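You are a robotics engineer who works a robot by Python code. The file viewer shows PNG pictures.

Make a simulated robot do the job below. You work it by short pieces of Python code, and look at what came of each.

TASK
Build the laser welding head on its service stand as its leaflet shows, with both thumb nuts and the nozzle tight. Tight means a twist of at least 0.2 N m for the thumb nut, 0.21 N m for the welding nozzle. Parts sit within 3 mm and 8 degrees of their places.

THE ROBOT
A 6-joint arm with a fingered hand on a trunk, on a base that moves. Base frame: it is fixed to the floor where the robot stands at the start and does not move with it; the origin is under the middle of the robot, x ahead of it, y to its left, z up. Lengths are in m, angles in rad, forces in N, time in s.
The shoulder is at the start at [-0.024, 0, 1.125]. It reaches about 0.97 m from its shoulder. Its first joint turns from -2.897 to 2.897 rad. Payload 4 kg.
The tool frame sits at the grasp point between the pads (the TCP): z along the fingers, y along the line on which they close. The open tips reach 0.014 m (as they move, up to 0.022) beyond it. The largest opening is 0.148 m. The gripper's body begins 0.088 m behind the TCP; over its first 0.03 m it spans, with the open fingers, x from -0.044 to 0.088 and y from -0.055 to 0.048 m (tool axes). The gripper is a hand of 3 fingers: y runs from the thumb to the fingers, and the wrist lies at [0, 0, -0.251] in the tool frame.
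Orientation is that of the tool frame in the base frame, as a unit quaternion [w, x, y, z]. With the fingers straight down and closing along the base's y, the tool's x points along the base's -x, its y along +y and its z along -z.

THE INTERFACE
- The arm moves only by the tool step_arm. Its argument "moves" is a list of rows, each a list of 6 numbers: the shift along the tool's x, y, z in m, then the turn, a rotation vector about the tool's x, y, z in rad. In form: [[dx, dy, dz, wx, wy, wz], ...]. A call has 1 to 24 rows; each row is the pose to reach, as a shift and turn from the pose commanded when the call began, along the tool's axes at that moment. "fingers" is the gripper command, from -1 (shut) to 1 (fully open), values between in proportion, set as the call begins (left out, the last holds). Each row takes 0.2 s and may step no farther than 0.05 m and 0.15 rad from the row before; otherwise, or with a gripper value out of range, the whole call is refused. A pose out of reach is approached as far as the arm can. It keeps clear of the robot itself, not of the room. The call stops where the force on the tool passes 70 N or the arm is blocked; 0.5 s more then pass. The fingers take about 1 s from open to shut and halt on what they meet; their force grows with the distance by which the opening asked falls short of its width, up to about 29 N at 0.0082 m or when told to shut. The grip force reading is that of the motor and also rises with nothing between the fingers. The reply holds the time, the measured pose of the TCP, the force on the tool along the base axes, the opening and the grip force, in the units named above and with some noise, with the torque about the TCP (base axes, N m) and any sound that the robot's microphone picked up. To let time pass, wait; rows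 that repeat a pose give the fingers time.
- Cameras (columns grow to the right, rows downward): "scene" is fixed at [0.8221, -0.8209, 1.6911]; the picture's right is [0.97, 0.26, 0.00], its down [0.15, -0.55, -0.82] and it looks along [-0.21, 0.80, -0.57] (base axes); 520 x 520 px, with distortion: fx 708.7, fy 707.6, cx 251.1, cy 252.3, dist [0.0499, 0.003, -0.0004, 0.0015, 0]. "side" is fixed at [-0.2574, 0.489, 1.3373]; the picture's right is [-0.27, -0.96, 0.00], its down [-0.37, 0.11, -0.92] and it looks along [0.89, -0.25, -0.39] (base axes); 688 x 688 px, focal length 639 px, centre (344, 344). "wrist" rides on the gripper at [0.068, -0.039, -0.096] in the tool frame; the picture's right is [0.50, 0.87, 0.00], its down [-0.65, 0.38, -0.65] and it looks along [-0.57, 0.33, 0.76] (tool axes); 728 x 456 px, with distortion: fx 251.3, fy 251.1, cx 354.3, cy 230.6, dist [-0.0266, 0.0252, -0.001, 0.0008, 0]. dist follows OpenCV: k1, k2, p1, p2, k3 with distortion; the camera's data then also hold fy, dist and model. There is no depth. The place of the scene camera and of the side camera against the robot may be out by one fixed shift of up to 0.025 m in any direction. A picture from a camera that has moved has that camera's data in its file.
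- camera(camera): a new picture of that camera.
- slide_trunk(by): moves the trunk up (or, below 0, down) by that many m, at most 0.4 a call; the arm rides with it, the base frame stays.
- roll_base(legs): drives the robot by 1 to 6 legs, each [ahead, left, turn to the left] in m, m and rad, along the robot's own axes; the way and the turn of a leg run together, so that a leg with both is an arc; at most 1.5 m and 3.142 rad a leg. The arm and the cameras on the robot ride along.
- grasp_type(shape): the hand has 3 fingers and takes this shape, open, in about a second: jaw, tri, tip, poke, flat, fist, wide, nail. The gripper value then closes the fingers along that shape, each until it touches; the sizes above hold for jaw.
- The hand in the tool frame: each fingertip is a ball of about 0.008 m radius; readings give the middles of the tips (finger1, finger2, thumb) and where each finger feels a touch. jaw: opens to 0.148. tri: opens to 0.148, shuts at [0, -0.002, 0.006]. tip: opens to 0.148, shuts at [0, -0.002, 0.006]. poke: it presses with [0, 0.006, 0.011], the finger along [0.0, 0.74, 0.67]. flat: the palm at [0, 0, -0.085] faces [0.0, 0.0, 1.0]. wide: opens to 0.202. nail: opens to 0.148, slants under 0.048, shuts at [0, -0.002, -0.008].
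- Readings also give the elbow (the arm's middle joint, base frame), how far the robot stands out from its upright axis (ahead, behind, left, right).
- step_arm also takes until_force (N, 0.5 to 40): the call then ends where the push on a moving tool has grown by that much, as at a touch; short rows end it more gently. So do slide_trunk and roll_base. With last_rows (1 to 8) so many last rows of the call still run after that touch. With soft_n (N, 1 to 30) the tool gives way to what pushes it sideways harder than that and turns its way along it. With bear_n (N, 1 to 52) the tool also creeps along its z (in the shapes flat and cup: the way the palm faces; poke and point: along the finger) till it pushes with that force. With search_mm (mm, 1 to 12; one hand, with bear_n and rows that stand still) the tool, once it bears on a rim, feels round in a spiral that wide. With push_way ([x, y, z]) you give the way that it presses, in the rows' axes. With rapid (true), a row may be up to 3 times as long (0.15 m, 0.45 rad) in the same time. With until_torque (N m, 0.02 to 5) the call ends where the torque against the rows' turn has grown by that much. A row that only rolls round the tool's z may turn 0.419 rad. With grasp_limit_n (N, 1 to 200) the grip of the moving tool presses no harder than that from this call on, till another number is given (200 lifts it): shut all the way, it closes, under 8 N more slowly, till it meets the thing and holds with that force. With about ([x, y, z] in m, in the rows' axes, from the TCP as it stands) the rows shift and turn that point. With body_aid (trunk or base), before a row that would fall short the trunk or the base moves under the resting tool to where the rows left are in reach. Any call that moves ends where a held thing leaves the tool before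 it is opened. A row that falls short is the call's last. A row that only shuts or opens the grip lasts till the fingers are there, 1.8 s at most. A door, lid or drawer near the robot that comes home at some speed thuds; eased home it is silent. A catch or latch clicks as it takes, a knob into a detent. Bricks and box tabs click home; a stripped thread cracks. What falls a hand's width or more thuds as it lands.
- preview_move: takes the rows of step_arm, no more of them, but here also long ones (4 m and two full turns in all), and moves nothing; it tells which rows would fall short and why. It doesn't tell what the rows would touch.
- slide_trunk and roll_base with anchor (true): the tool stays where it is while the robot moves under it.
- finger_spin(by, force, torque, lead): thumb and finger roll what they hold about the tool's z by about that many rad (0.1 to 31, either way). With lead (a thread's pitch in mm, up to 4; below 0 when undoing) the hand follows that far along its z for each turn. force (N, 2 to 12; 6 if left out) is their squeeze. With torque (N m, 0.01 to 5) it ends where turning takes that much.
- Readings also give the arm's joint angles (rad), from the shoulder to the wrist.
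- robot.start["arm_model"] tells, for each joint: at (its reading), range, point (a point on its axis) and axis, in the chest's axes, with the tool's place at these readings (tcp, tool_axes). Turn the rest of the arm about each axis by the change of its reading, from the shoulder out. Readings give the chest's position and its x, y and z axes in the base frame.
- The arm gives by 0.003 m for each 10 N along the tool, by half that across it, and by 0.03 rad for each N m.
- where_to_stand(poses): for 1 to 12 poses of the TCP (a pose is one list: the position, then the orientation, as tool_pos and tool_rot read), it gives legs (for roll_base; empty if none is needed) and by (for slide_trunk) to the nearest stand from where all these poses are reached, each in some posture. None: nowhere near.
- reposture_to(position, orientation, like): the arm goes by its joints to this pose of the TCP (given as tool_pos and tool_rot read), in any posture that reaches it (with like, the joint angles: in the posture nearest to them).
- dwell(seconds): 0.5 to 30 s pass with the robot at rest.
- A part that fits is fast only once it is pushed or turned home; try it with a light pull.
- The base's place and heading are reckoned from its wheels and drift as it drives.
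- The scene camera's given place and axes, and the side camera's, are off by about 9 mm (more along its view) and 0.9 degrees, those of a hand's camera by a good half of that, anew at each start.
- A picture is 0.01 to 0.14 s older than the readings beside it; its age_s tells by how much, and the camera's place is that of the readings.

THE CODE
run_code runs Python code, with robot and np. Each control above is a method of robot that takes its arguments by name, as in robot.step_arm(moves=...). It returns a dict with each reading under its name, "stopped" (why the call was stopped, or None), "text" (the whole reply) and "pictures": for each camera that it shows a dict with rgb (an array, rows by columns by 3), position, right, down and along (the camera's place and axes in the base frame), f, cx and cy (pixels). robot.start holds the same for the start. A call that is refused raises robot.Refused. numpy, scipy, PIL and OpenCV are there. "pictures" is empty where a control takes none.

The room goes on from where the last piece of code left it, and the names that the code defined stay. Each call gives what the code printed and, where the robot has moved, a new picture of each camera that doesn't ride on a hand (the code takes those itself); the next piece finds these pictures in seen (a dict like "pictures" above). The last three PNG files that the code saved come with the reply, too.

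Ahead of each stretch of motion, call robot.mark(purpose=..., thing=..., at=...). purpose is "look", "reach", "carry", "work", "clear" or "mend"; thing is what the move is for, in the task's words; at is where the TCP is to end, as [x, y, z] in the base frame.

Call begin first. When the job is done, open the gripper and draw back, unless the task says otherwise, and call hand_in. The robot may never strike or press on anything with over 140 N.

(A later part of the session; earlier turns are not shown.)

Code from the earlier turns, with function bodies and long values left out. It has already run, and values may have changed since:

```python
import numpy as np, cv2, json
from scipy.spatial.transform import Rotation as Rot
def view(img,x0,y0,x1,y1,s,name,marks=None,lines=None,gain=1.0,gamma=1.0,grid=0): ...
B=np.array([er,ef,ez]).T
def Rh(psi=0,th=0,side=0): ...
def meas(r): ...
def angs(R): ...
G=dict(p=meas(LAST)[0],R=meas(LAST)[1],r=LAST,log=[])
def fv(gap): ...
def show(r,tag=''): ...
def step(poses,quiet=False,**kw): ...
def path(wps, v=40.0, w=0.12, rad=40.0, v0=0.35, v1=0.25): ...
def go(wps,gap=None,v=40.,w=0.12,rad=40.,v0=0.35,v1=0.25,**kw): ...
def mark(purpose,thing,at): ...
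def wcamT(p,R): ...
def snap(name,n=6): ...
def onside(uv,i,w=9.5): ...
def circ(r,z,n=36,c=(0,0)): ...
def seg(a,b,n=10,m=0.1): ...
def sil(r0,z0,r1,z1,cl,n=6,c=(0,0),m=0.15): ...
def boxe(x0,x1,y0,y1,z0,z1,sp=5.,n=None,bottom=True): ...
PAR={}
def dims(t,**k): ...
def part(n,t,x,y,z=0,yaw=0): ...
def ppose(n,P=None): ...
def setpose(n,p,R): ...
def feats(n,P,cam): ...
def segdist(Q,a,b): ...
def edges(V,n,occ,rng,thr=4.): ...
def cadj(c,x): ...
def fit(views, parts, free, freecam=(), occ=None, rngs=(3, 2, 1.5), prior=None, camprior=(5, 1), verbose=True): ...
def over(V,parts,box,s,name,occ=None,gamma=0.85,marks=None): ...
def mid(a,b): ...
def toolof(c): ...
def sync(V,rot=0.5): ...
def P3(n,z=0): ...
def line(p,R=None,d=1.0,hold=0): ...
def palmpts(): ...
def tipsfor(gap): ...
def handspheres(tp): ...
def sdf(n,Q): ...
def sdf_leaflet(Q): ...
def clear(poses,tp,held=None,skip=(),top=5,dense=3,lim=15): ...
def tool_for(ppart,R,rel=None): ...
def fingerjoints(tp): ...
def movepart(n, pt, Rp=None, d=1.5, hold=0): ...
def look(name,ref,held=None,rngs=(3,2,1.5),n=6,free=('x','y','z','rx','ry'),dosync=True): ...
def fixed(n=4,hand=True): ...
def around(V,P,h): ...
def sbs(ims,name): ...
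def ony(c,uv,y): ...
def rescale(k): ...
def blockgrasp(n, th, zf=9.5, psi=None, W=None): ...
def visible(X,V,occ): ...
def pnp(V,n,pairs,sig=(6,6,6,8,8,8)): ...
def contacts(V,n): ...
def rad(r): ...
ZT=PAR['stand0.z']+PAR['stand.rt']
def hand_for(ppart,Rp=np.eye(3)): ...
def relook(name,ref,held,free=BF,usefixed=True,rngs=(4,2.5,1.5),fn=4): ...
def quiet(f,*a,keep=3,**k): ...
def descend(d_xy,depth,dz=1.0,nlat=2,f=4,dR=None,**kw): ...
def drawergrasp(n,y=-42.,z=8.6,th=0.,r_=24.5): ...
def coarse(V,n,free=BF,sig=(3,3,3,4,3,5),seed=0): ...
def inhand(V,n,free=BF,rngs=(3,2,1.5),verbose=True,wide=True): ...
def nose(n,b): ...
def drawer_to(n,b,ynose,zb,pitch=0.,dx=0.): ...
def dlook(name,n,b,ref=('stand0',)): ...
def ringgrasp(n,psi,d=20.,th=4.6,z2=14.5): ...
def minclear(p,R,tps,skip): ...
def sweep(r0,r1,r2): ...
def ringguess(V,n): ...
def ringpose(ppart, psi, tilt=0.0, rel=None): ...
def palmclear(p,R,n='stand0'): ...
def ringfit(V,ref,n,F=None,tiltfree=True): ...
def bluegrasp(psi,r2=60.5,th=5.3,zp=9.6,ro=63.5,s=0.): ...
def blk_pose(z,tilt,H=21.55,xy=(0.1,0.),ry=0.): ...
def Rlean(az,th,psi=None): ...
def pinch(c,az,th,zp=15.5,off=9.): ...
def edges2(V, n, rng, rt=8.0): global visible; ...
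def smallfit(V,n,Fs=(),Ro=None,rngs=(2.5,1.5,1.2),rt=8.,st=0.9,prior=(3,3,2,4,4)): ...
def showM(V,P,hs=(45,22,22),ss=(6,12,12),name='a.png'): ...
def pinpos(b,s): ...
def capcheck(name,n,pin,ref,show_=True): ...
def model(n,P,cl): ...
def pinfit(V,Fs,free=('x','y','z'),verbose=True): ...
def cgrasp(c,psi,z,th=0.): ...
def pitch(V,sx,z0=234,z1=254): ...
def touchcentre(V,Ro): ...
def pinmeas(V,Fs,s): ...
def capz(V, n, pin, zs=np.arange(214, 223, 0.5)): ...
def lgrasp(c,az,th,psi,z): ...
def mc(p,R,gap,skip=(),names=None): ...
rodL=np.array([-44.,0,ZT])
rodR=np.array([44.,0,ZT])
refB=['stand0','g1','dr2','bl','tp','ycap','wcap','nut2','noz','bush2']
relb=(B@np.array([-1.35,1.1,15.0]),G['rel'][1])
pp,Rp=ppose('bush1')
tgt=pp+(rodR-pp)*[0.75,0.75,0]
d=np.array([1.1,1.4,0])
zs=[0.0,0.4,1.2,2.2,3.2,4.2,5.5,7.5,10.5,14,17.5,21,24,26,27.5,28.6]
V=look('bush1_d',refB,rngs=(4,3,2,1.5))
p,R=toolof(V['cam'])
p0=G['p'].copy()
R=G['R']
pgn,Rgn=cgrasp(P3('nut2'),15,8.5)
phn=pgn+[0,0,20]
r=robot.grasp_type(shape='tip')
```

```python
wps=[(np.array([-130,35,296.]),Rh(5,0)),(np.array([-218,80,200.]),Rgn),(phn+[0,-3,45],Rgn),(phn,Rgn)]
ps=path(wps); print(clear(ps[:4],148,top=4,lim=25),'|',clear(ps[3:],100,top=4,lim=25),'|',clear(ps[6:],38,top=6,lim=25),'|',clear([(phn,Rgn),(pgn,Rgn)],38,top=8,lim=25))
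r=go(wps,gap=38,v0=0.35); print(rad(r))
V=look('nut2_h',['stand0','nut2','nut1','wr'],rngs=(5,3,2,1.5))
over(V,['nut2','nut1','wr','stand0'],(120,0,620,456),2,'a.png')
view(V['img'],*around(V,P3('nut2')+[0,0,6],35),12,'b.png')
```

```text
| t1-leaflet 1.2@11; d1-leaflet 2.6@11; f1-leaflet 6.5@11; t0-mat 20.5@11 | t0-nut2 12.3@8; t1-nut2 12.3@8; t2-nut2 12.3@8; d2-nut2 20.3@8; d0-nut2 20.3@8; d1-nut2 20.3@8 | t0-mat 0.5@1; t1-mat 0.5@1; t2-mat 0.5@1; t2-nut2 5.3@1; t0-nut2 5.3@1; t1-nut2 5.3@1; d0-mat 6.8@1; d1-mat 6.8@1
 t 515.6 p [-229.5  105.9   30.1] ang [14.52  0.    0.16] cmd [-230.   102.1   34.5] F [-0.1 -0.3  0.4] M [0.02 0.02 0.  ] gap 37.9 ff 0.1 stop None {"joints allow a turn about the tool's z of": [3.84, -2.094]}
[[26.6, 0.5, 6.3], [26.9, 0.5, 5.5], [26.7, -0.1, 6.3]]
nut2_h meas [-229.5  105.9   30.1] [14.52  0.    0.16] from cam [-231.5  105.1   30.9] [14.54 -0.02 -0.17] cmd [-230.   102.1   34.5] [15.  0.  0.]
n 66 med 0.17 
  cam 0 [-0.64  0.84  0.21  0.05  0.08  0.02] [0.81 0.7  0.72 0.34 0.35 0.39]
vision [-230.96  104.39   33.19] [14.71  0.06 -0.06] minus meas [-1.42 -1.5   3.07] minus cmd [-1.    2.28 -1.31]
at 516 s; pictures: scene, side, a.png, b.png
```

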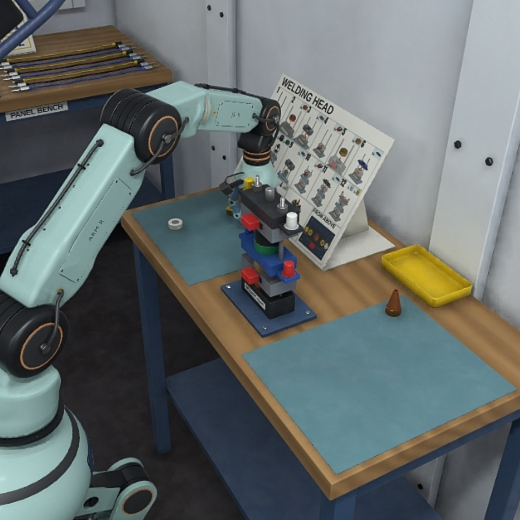

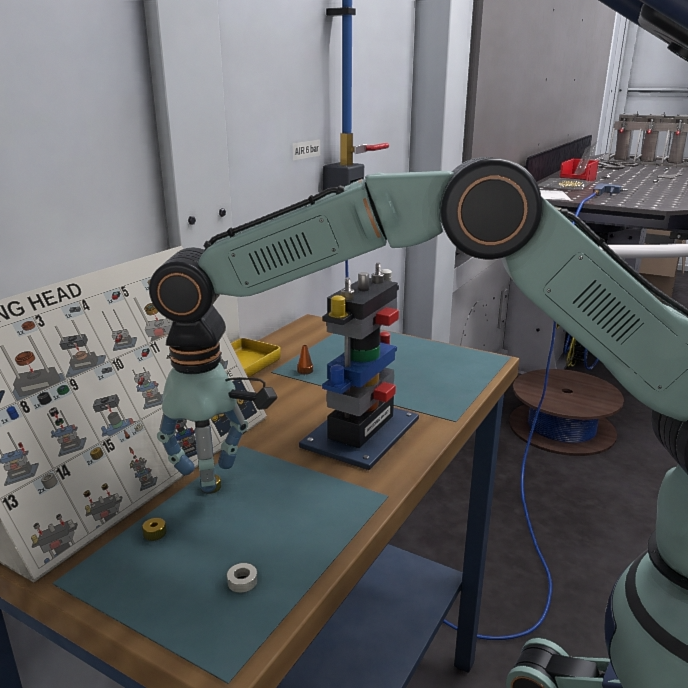

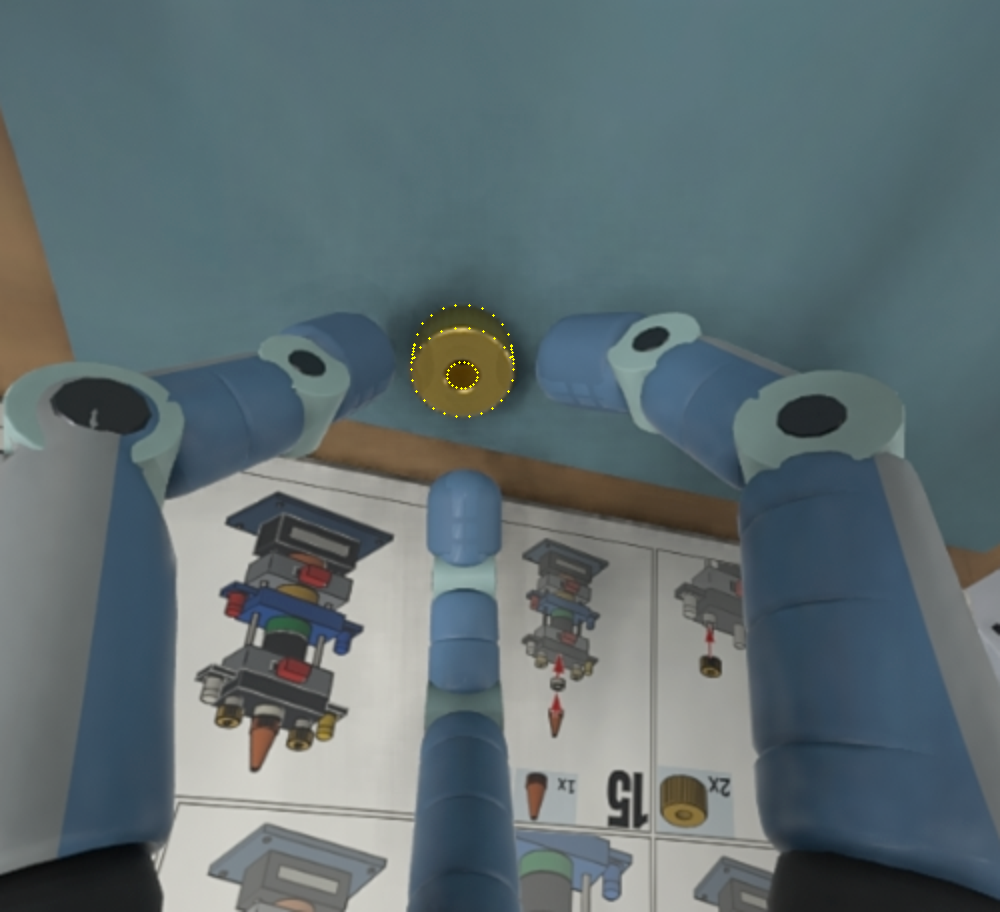

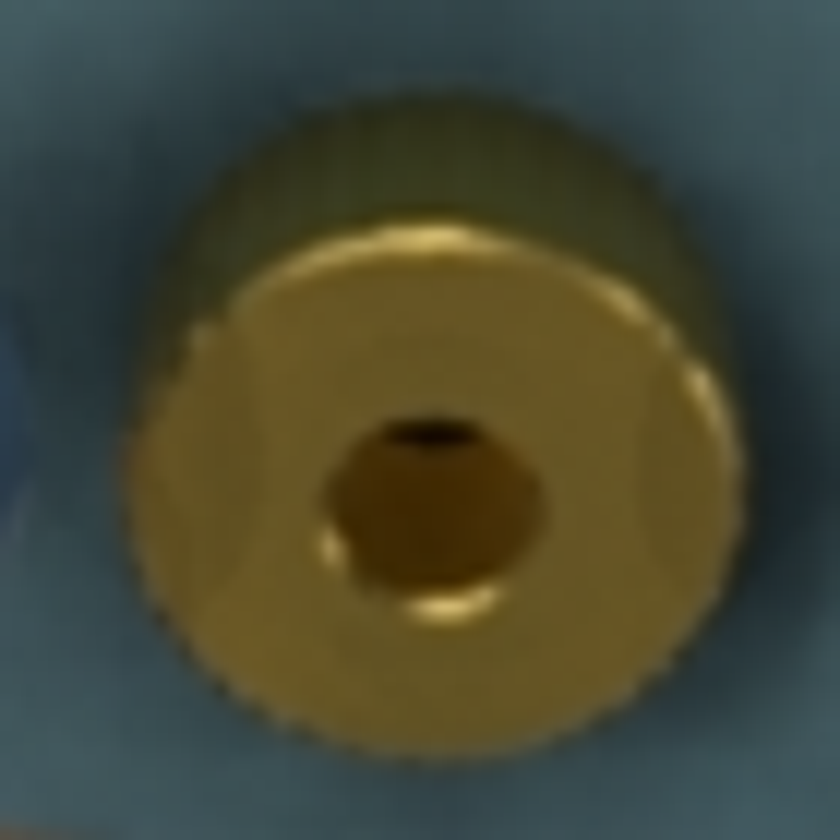

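```python
PAR['nut.Ri']=4.6
tg=pgn+[-0.3,0.5,0]
ps=path([(tg+[0,0,3.5],Rgn)],v=8,v1=0.4); ps+=[(tg+[0,0,3.5-k*0.8],Rgn) for k in range(1,6)]
r=step(ps,until_force=2.0); print(rad(r))
V=look('nut2_g',['stand0','nut2','nut1'],rngs=(5,3,2,1.5))
print('off',(G['p']-pgn).round(2)); contacts(V,'nut2')
```

```text
t 517.6 p [-229.9  103.5   13.6] ang [15.02  0.    0.  ] cmd [-230.3  102.6   14. ] F [-1.3  1.   0.2] M [ 0.    0.   -0.04] gap 37.9 ff 0.1 stop None {"joints allow a turn about the tool's z of": [3.84, -2.094]}
[[26.6, 0.5, 6.3], [26.9, 0.5, 5.5], [26.7, -0.1, 6.3]]
nut2_g meas [-229.9  103.5   13.6] [15.02  0.    0.  ] from cam [-230.2  103.9   13.4] [15.06  0.09 -0.04] cmd [-230.3  102.6   14. ] [15.  0.  0.]
n 68 med 0.18 
  cam 0 [-0.23 -1.11  1.3   0.02  0.09  0.02] [0.72 0.58 0.67 0.33 0.35 0.39]
vision [-230.56  101.98   15.16] [15.05  0.07 -0.09] minus meas [-0.69 -1.57  1.54] minus cmd [-0.3  -0.63  1.16]
off [-0.6  -0.13  0.66]
tips in part [[-19.7, -18.6, 8.9], [-7.1, 25.9, 9.7], [25.2, -6.9, 8.8]] touch []
at 518 s; pictures: scene, side
```

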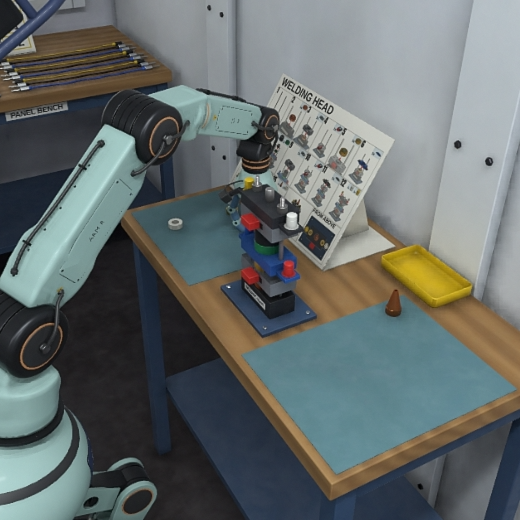

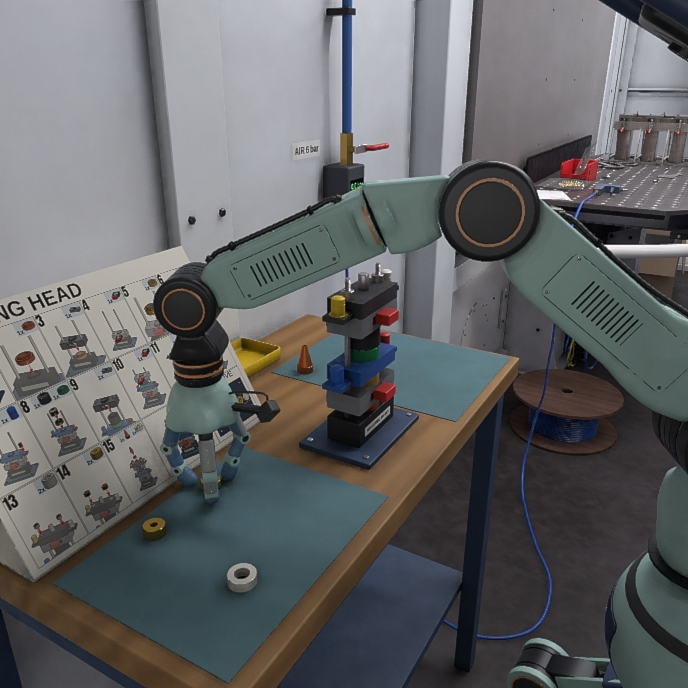

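```python
p0=G['p'].copy(); R=G['R']
ps=[(p0+[0.5,0,-0.4],R)]+[(p0+[0.5,0,-0.9],R)]*4
r=step(ps,fingers=fv(18),grasp_limit_n=6); print(rad(r))
V=look('nut2_c',['stand0','nut1','nut2'],rngs=(3,2,1.5))
smallfit(V,'nut2',[],prior=(2,2,0.5,3,3)); contacts(V,'nut2'); showM(V,P3('nut2')+[0,0,6],hs=(50,),ss=(8,))
```

```text
t 519.3 p [-228.9  103.5   13.2] ang [15.02  0.    0.  ] cmd [-230.1  102.    14.3] F [-0.5  0.2 -0.2] M [0.01 0.01 0.03] gap 25.9 ff 4.1 stop None {'mean force': [0.53, 0.07, 0.01], 'touch': [[0.011, 0.0061, 0.0047], [-0.0112, 0.0055, 0.005], [-0.0009, -0.014, 0.0062]], "joints allow a turn about the tool's z of": [3.84, -2.094]}
[[19.3, -0.4, 5.1], [18.1, -0.7, 5.0], [19.8, 0.1, 5.7]]
nut2_c meas [-228.9  103.5   13.2] [15.02  0.    0.  ] from cam [-229.4  103.7   12.9] [15.05  0.08 -0.04] cmd [-230.1  102.    14.3] [15.04  0.05 -0.05]
n 38 med 0.13 
  cam 0 [ 0.15 -0.77  0.57  0.03 -0.01  0.  ] [0.74 0.65 0.79 0.35 0.37 0.39]
vision [-229.53  101.91   14.39] [15.04  0.07 -0.01] minus meas [-0.59 -1.58  1.17] minus cmd [ 0.52 -0.07  0.13]
nut2 pts [47] [-230.    102.07   -0.1    -0.41    0.19] sd [0.21 0.33 0.36 0.64 0.88] rel [-0.41  0.26 14.5 ]
tips in part [[-12.9, -14.2, 9.2], [-4.9, 17.0, 9.6], [19.5, -5.4, 8.8]] touch [[-8.3, -9.3, 9.7], [-2.0, 12.0, 9.6], [14.2, -3.0, 8.3]]
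at 519 s; pictures: scene, side, a.png
```

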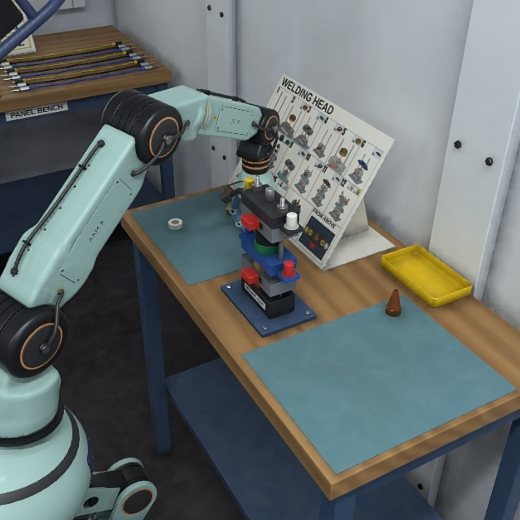

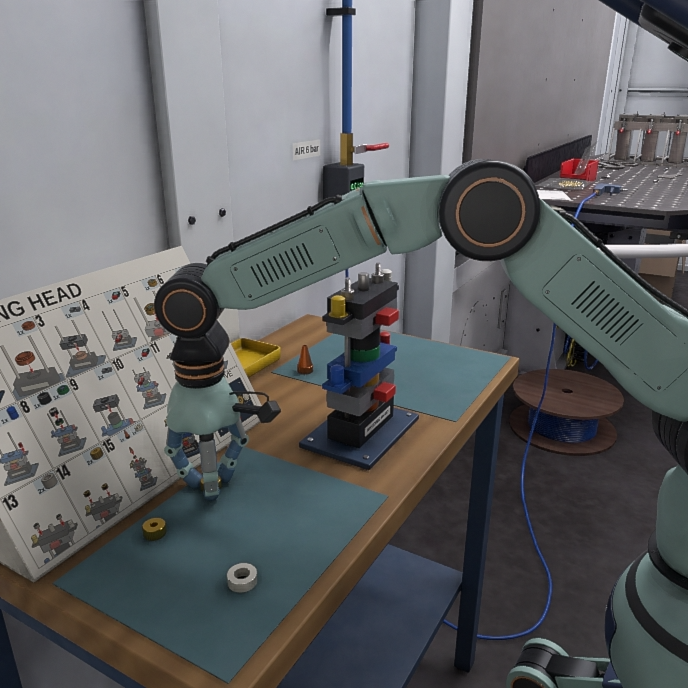

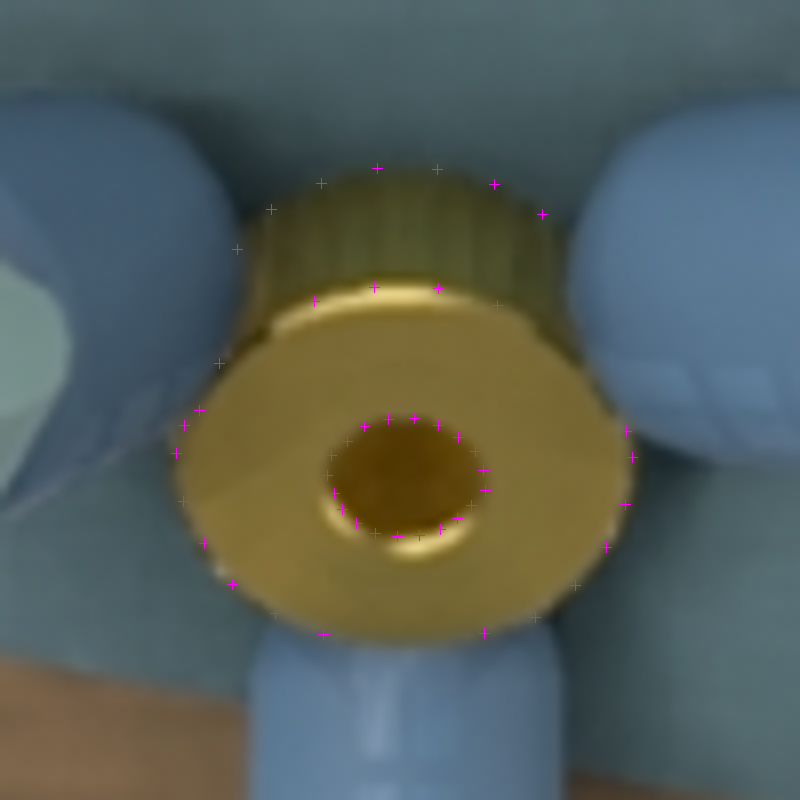

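```python
G['rel']=(G['rel'][0],G['R'].T@np.eye(3))
Rz=lambda a: Rot.from_euler('z',a,degrees=True).as_matrix()
ph,Rhh=hand_for(rodL+[0,0,6],Rz(42)); print(ph,angs(Rhh))
mark('carry','thumb nut',ph+[0,0,-12])
r=step([(G['p']+[0,0,z],G['R']) for z in (2,6,13,21)],fingers=fv(16),grasp_limit_n=7); print(rad(r))
assert sum(t is not None for t in r.get('touch',[]))==3
wps=[(np.array([-225,90,110.]),Rh(25,0)),(np.array([-170,45,285.]),Rh(50,0)),(ph+[-26,8,22],Rhh),(ph,Rhh)]
ps=path(wps,v=36,rad=40); tp=np.array(G['r']['fingertips'])*1000
print(len(ps),clear(ps[1:],tp,held='nut2',top=8,lim=25))
r=go(wps,v=36,rad=40,v0=0.4,v1=0.2); print(rad(r))
refN=['stand0','g1','dr2','bl','tp','ycap','wcap','nut1','wr','bush1','bush2']
V=look('nut2_hov',refN,rngs=(6,4,2.5,1.5)); G['F']=fixed(6)
p,R=toolof(V['cam']); setpose('nut2',p+R@G['rel'][0],R@G['rel'][1])
smallfit(V,'nut2',G['F'],prior=(1,1,1,3,3),rngs=(3,2,1.5,1.2)); showM(V,P3('nut2')+[0,0,0]); contacts(V,'nut2'); print('off',P3('nut2')-rodL)
```

```text
[-43.5418   0.1984 278.6695] [57.04  0.06 -0.02]
 t 520.5 p [-229.1  103.9   33.6] ang [15.02  0.16 -0.  ] cmd [-229.5  101.9   35.4] F [ 0.3  0.4 -0.6] M [-0.02  0.01 -0.02] gap 24.9 ff 5.7 stop None {'touch': [[0.011, 0.0067, 0.0047], [-0.0103, 0.0058, 0.005], [-0.0006, -0.0139, 0.0041]], "joints allow a turn about the tool's z of": [3.84, -2.094]}
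[[19.1, -0.7, 5.3], [18.1, -0.7, 5.0], [19.8, 0.1, 5.7]]
14 HELD-stand0 10.9@12; t1-stand0 12.9@12; t0-stand0 13.4@12; t2-stand0 14.1@12; t2-tp 20.3@12; d1-stand0 20.4@12; d0-stand0 21.0@12; d2-stand0 21.8@12
 t 523.7 p [-40.2   0.6 275.7] ang [56.89 -0.09 -0.21] cmd [-43.5   0.2 278.7] F [ 0.2  0.8 -0.4] M [-0.01 -0.   -0.01] gap 25.7 ff 7.5 stop None {'touch': [[0.0121, 0.0056, 0.0047], [-0.0109, 0.006, 0.0053], [0.0002, -0.0143, 0.0056]], "joints allow a turn about the tool's z of": [4.887, -1.047]}
[[19.1, -0.7, 5.3], [17.6, -0.5, 5.2], [19.8, 0.1, 5.7]]
nut2_hov meas [-40.2   0.6 275.7] [56.89 -0.09 -0.21] from cam [-42.2  -0.4 276. ] [56.86  0.03 -0.29] cmd [-43.5   0.2 278.7] [57.04  0.06 -0.02]
n 304 med 0.34 
  cam 0 [ 0.83  0.    0.36 -0.26  0.01  0.11] [0.12 0.16 0.19 0.06 0.04 0.05]
vision [-41.87  -0.37 277.74] [57.04 -0.14 -0.39] minus meas [-1.65 -1.    2.01] minus cmd [ 1.67 -0.57 -0.93]
nut2 pts [47, 41, 42] [-42.12  -0.15 263.26   1.21   0.95] sd [0.15 0.16 0.13 0.65 0.58] rel [ 0.14  0.36 14.47]
tips in part [[-12.9, -14.1, 9.7], [-5.0, 16.8, 8.8], [19.1, -5.3, 8.8]] touch [[-8.5, -10.3, 10.2], [-3.0, 12.0, 8.8], [13.8, -4.0, 8.9]]
off [ 1.8776 -0.1538  5.0927]
at 524 s; pictures: scene, side, a.png
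```

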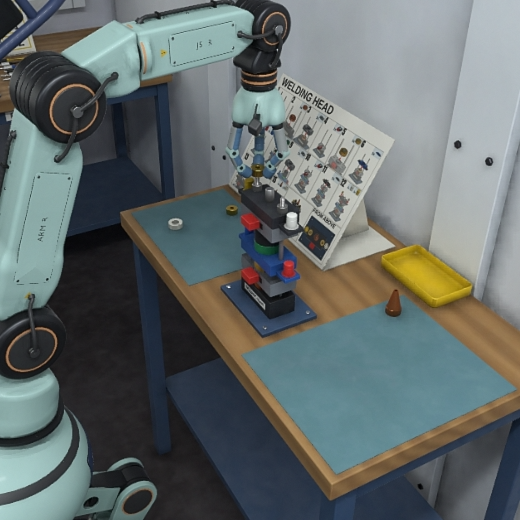

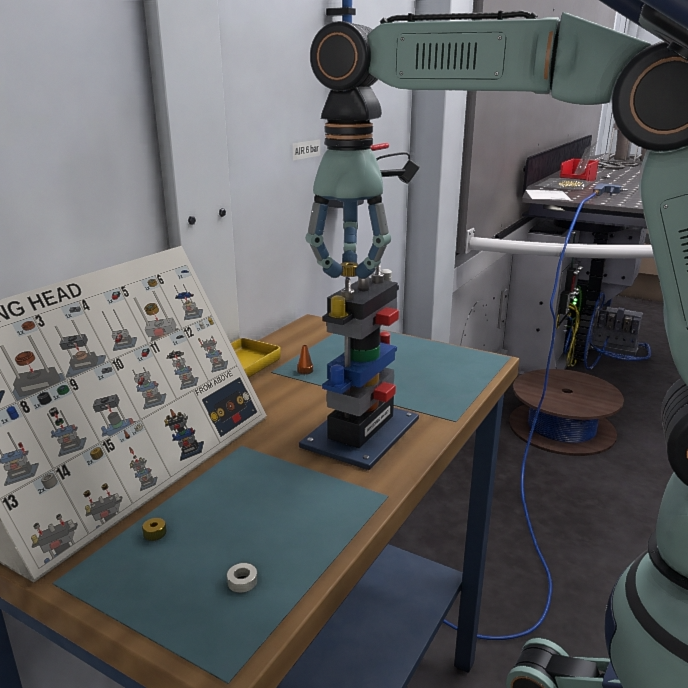

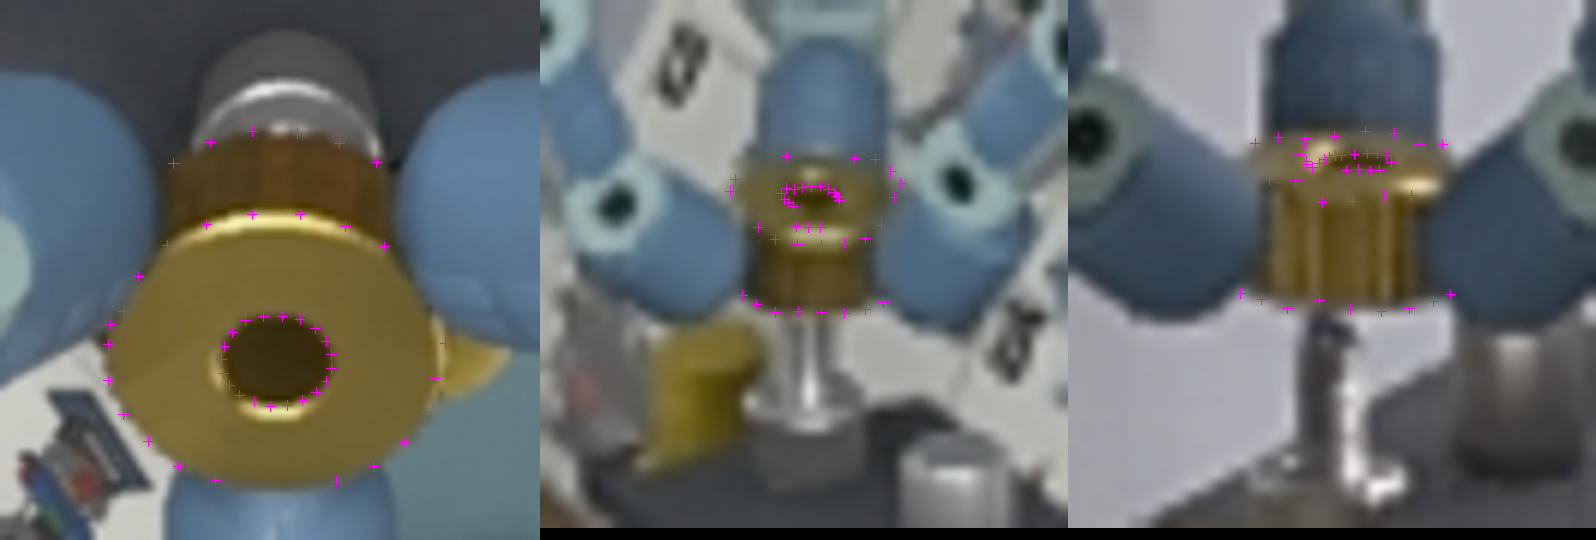

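```python
pp,Rp=ppose('nut2'); tgt=pp+(rodL-pp)*[0.7,0.7,0]; tgt[2]=ZT+1.8
r=step(movepart('nut2',tgt,None,d=1.8,hold=1),until_force=3)
V=capcheck('nut2_h2','nut2',rodL,refN)
```

```text
t 524.5 p [-45.    1.9 273.7] ang [56.73 -0.2  -0.16] cmd [-43.2  -0.3 274.4] F [ 0.4 -0.2  0.3] M [ 0.02 -0.02  0.  ] gap 25.7 ff 6.8 stop None {'touch': [[0.012, 0.0061, 0.0048], [-0.0108, 0.0055, 0.0048], [0.0001, -0.0133, 0.0039]], "joints allow a turn about the tool's z of": [4.887, -1.047]}
nut2_h2 meas [-45.    1.9 273.7] [56.73 -0.2  -0.16] from cam [-44.7   1.3 272.8] [56.78  0.   -0.24] cmd [-43.2  -0.3 274.4] [56.99 -0.07 -0.28]
n 265 med 0.34 
  cam 0 [ 1.    0.84  1.66 -0.    0.12  0.22] [0.13 0.17 0.19 0.06 0.04 0.05]
vision [-43.19   1.11 275.76] [57.05  0.01 -0.3 ] minus meas [ 1.78 -0.81  2.04] minus cmd [-0.01  1.37  1.32]
nut2 pts [45, 44, 41] [-43.56   1.31 261.13   0.86   1.21] sd [0.14 0.14 0.12 0.61 0.54] rel [ 0.04  0.42 14.63]
off [0.44 1.31 2.96] palm 102.6
at 525 s; pictures: scene, side, a.png
```

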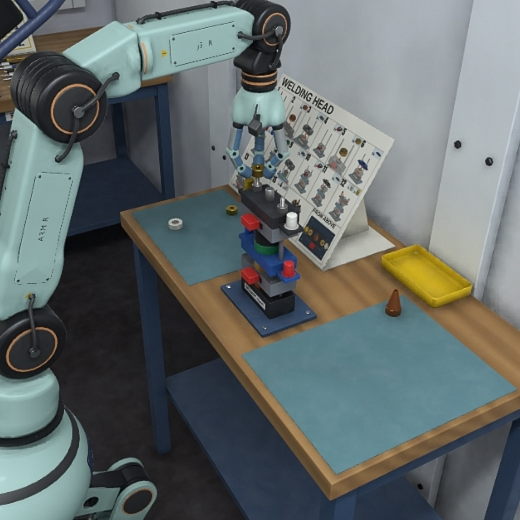

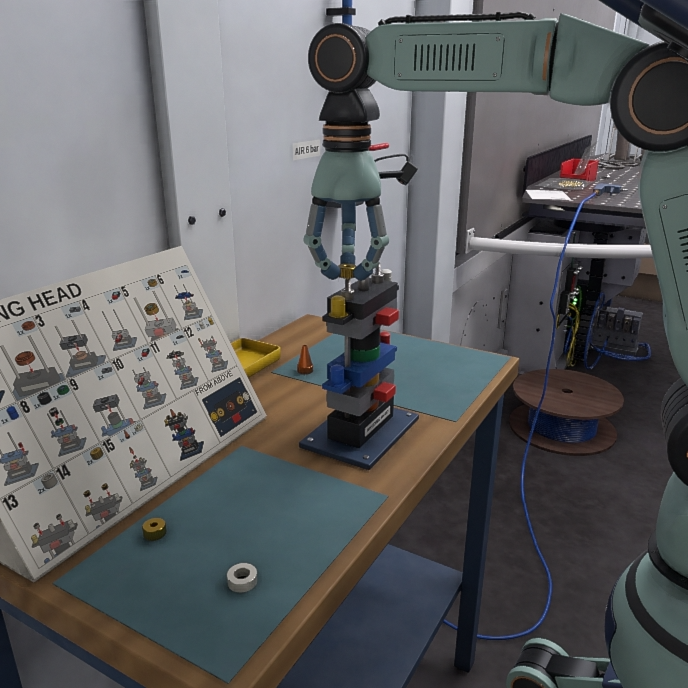

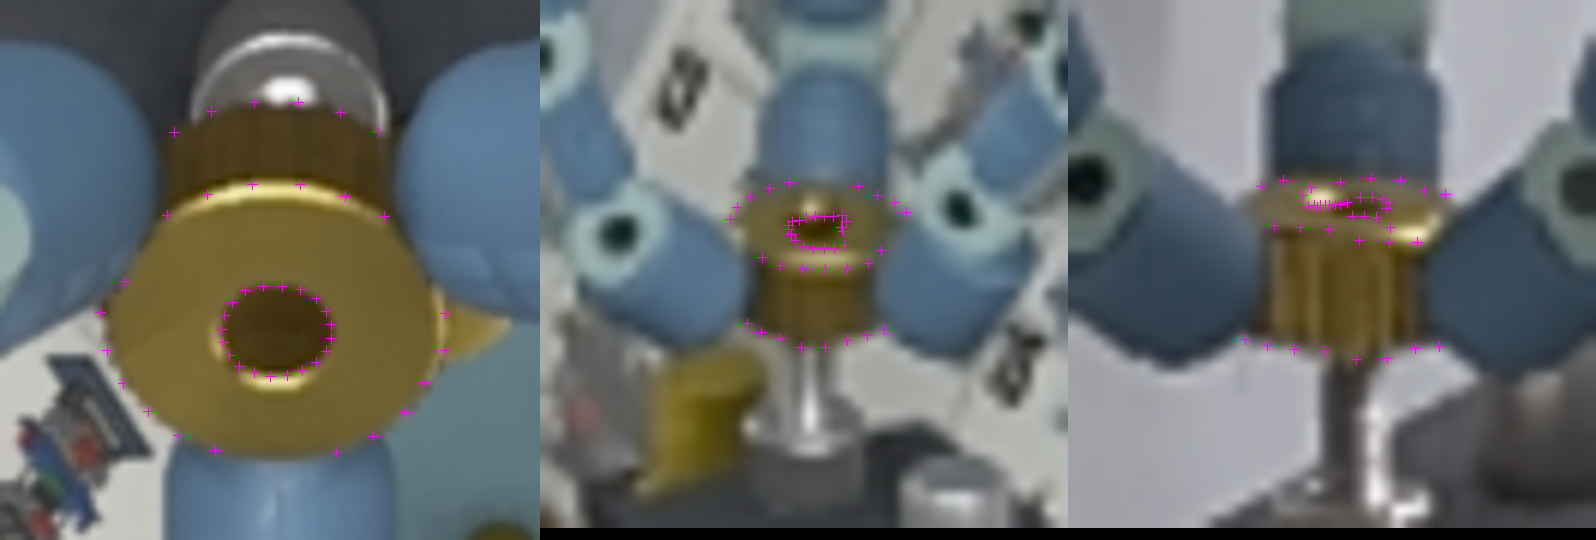

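```python
p0=G['p'].copy(); R=G['R']; d=np.array([-0.3,-0.9,0])
zs=[0.5,1.3]+list(np.arange(2.2,18.5,0.9))
r=step([(p0+d+[0,0,-z],R) for z in zs],until_force=2.5); print(rad(r))
V=capcheck('nut2_d','nut2',rodL,refN); contacts(V,'nut2')
```

```text
t 529.0 p [-43.6   1.2 260.1] ang [56.73 -0.2  -0.16] cmd [-43.6   1.2 260.1] F [ 2.1 -0.8  0.6] M [-0.01 -0.02  0.01] gap 24.8 ff 7.0 stop stopped in row 20: the force on the tool changed by as much as was asked; the commanded pose now lies on the row's line, as far along as the tool got {'touch': [[0.0125, 0.005, 0.0053], [-0.0092, 0.0055, 0.0049], [0.0008, -0.0143, 0.0049]], "joints allow a turn about the tool's z of": [4.887, -1.047], 'stopped in row 20': "the force on the tool changed by as much as was asked; the commanded pose now lies on the row's line, as far along as the tool got"}
[[19.1, -0.7, 5.3], [17.8, 1.2, 4.5], [19.8, 0.1, 5.7]]
nut2_d meas [-43.6   1.2 260.1] [56.73 -0.2  -0.16] from cam [-44.7  -0.5 258.6] [56.9  -0.18 -0.35] cmd [-43.6   1.2 260.1] [56.73 -0.2  -0.16]
n 241 med 0.32 
  cam 0 [ 0.56  0.02  1.81 -0.09  0.21  0.17] [0.12 0.18 0.19 0.07 0.04 0.05]
vision [-43.68   0.58 261.78] [56.96 -0.06 -0.42] minus meas [-0.13 -0.65  1.66] minus cmd [-0.13 -0.65  1.66]
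nut2 pts [46, 38, 44] [-43.89   0.56 246.77   1.01   0.37] sd [0.16 0.21 0.12 0.91 0.56] rel [-0.03  0.18 15.01]
off [  0.11   0.56 -11.4 ] palm 88.6
tips in part [[-12.7, -14.0, 10.2], [-3.3, 17.5, 10.2], [19.3, -5.2, 9.2]] touch [[-7.8, -10.8, 10.0], [-2.7, 10.3, 9.9], [13.8, -4.4, 10.0]]
at 529 s; pictures: scene, side, a.png
```

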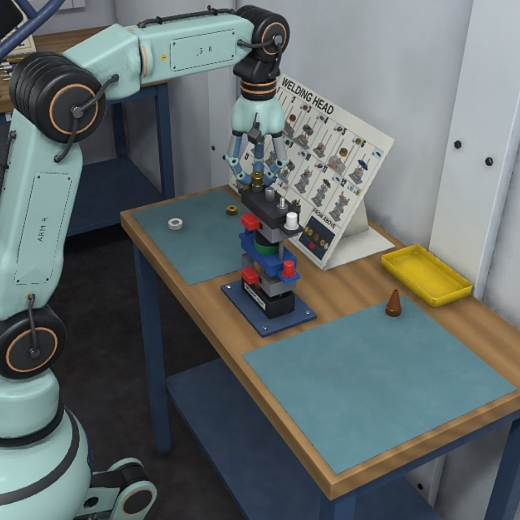

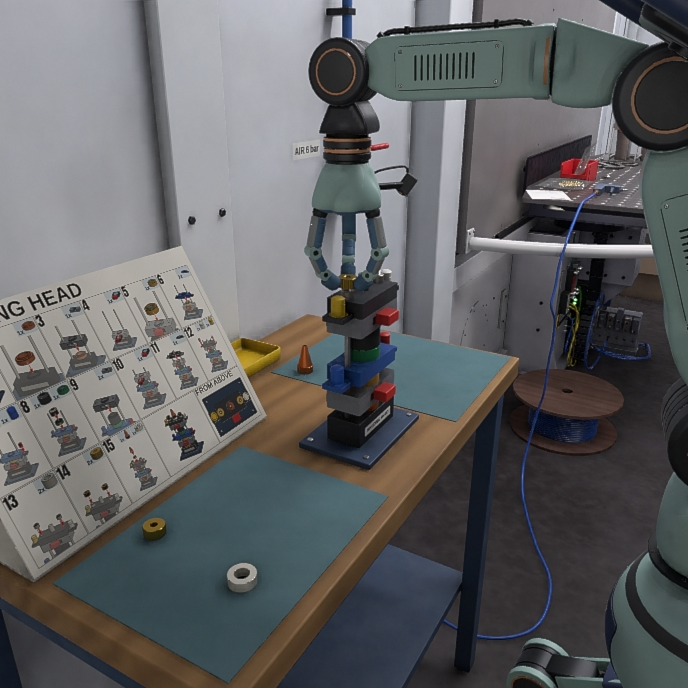

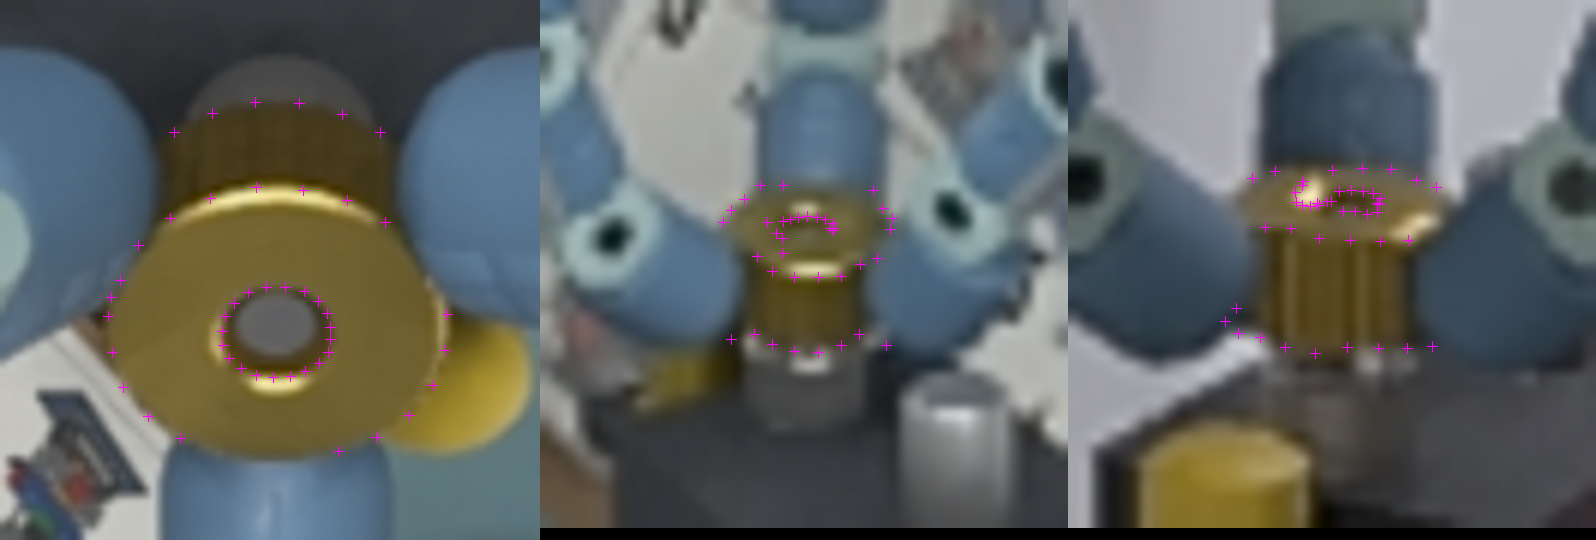

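```python
mark('work','thumb nut',G['p']+[0,0,-6])
def spin(**kw):
    r=robot.finger_spin(**kw); G['r']=r; G['p'],G['R']=meas(r); G['log'].append((G['p'].copy(),G['R'].copy(),{k:v for k,v in r.items() if k!='pictures'})); show(r); print(rad(r)); return r
def nutz(name,n,ref,dz=0.,prior=(0.5,0.5,2,1.5,1.5)):
    V=look(name,ref,rngs=(5,3,2,1.5)); G['F']=fixed(6); V['r']=dict(V['r']); V['r']['touch']=V['r'].get('touch',[]); t=V['r']['touch']; V['r']['touch']=[]
    PAR[n+'.z']+=dz; smallfit(V,n,G['F'],prior=prior,rngs=(3,2,1.5,1.2)); V['r']['touch']=t; showM(V,P3(n)+[0,0,5]); contacts(V,n); return V
r=spin(by=6.28,force=6,torque=0.12,lead=1.25); print(r['text'][-700:])
V=nutz('nut2_s1','nut2',refN,-1.25)
```

```text
t 547.9 p [-43.7  -0.4 259.1] ang [-123.27    0.25    0.27] cmd [-43.7  -0.4 259.1] F [-0.5 -0.8 -0.1] M [-0.02  0.06 -0.01] gap 34.2 ff 0.0 stop None {'mean force': [0.59, 0.15, 0.07], 'fingers rolled': 6.283, 'strokes': 3}
[[26.0, 0.2, 5.8], [25.1, 1.1, 5.9], [25.1, -0.3, 6.1]]
 547.9
tool_pos: [0.5351, 0.2629, 1.0827]
tool_rot: [0.001, 0.814, 0.581, -0.003]
force: [-0.9, -0.2, -0.1]
mean force: [0.59, 0.15, 0.07]
moment: [0.03, 0.06, -0.01]
finger_gap: 0.0342
finger_force: 0.0
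shape: tip
fingertips: [[0.0224, 0.0132, 0.0058], [-0.0223, 0.0116, 0.0059], [-0.0003, -0.0251, 0.0061]]
joint angles: [-0.185, 0.009, 0.0, 1.398, -0.038, 1.527, 1.257]
elbow: [0.3255, -0.0115, 1.3164]
trunk travel left (down, up): [-0.105, 0.212]
robot x, y, heading: [0.2701, -0.0781, 0.743]
stands out: [0.493, 0.318, 0.34, 0.26]
chest position: [0.2221, -0.119, 0.9605]
chest axes: [[0.7191, 0.6612, -0.2137], [-0.6769, 0.7361, 0.0], [0.1573, 0.1447, 0.9769]]
fingers rolled: 6.283
strokes: 3
nut2_s1 meas [-43.7  -0.4 259.1] [-123.27    0.25    0.27] from cam [-42.1   0.4 258. ] [-123.12    0.07    0.08] cmd [-43.7  -0.4 259.1] [-123.27    0.25    0.27]
n 466 med 0.32 
  cam 0 [-2.09 -0.4   0.61 -0.03  0.01  0.17] [0.15 0.15 0.12 0.04 0.04 0.05]
vision [-45.42  -0.51 259.52] [-123.04    0.2     0.24] minus meas [-1.67 -0.11  0.4 ] minus cmd [-1.67 -0.11  0.4 ]
nut2 pts [67, 20, 24] [-44.16   0.15 245.45   1.15   1.81] sd [0.16 0.13 0.19 0.58 0.58] rel [-1.3   0.65 14.07]
tips in part [[17.1, 18.8, 7.6], [4.0, -23.9, 9.2], [-25.8, 6.8, 7.5]] touch []
at 548 s; pictures: scene, side, a.png
```

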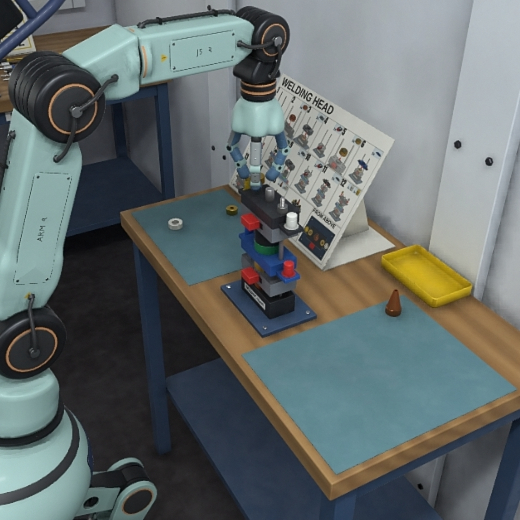

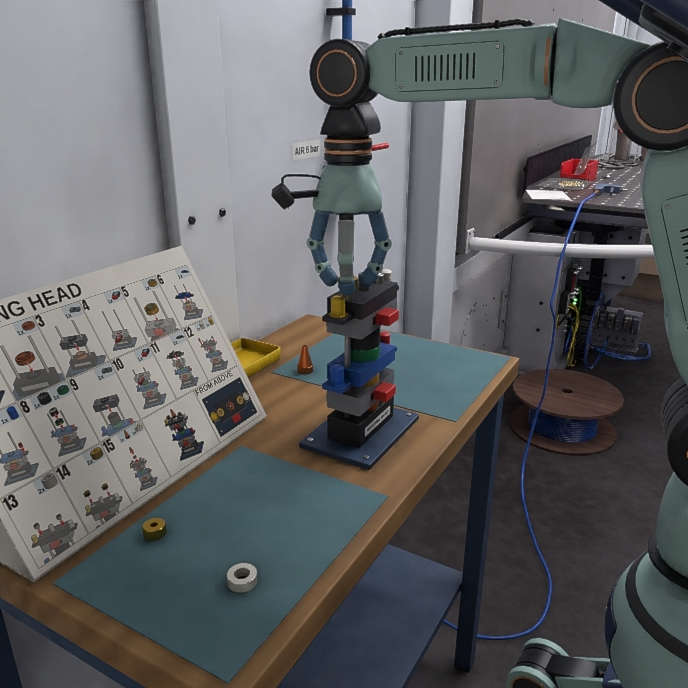

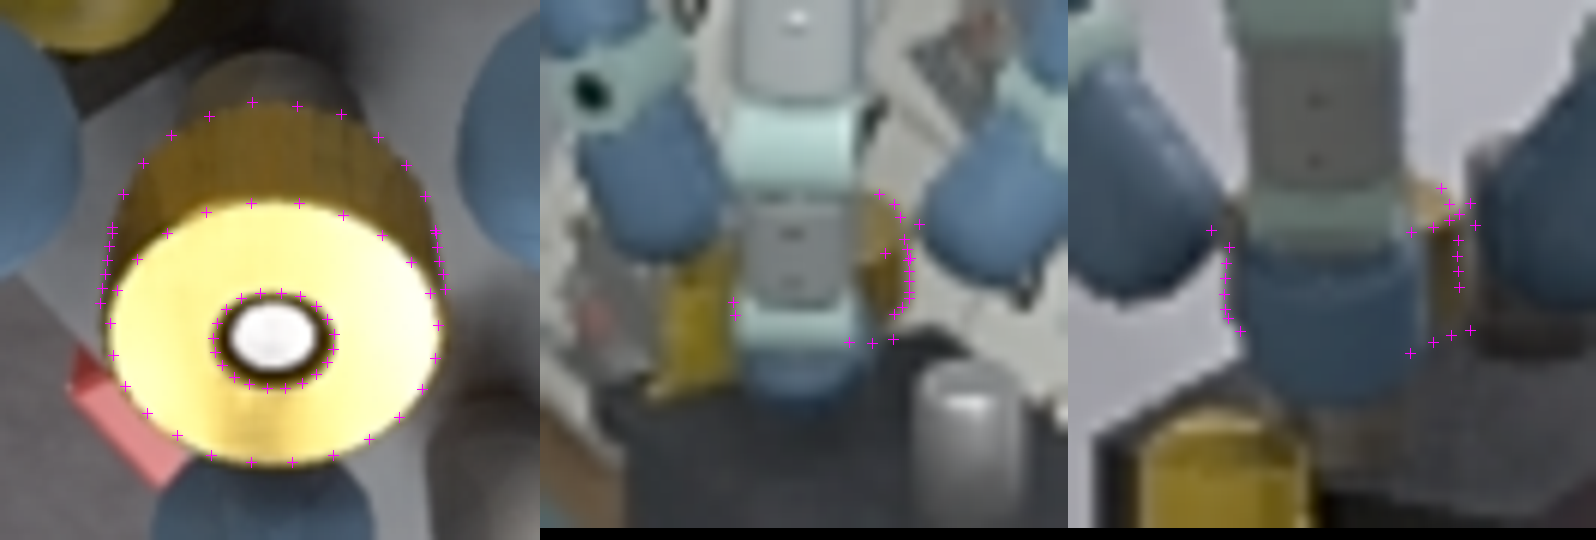

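```python
r=spin(by=28,force=6,torque=0.1,lead=1.25); print(r['text'][-300:])
V=nutz('nut2_s2','nut2',refN,-4.6)
```

```text
t 616.6 p [-43.2   0.3 253. ] ang [156.06   0.84   0.9 ] cmd [-43.2   0.3 253. ] F [-1.6  0.2  1.7] M [ 0.   -0.06  0.03] gap 31.7 ff 0.1 stop None {'mean force': [-0.72, 0.75, 0.46], 'touch': [[0.0327, 0.0209, -0.0002], None, None], 'fingers rolled': 20.246, 'strokes': 7}
[[21.9, -0.1, 5.0], [21.3, 0.3, 4.7], [23.4, 0.5, 4.8]]
runk travel left (down, up): [-0.105, 0.212]
robot x, y, heading: [0.2701, -0.0781, 0.743]
stands out: [0.531, 0.318, 0.341, 0.26]
chest position: [0.2219, -0.1188, 0.9605]
chest axes: [[0.7191, 0.6612, -0.2136], [-0.6769, 0.7361, -0.0003], [0.1571, 0.1448, 0.9769]]
fingers rolled: 20.246
strokes: 7
nut2_s2 meas [-43.2   0.3 253. ] [156.06   0.84   0.9 ] from cam [-42.7   0.2 252.8] [156.11   0.77   0.87] cmd [-43.2   0.3 253. ] [156.06   0.84   0.9 ]
n 472 med 0.43 
  cam 0 [-1.71  2.05  0.99 -0.11  0.18  0.33] [0.15 0.13 0.11 0.03 0.03 0.03]
vision [-44.71   2.   254.18] [156.41   0.99   1.01] minus meas [-1.53  1.68  1.16] minus cmd [-1.53  1.68  1.16]
nut2 pts [55, 42, 42] [-44.16   1.21 241.64   1.51   1.17] sd [0.16 0.16 0.14 0.72 0.63] rel [-1.04  0.29 12.53]
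tips in part [[17.9, -11.3, 7.4], [-19.5, -7.3, 8.5], [2.8, 24.5, 7.1]] touch [[30.7, -22.6, 12.5], None, None]
at 617 s; pictures: scene, side, a.png
```

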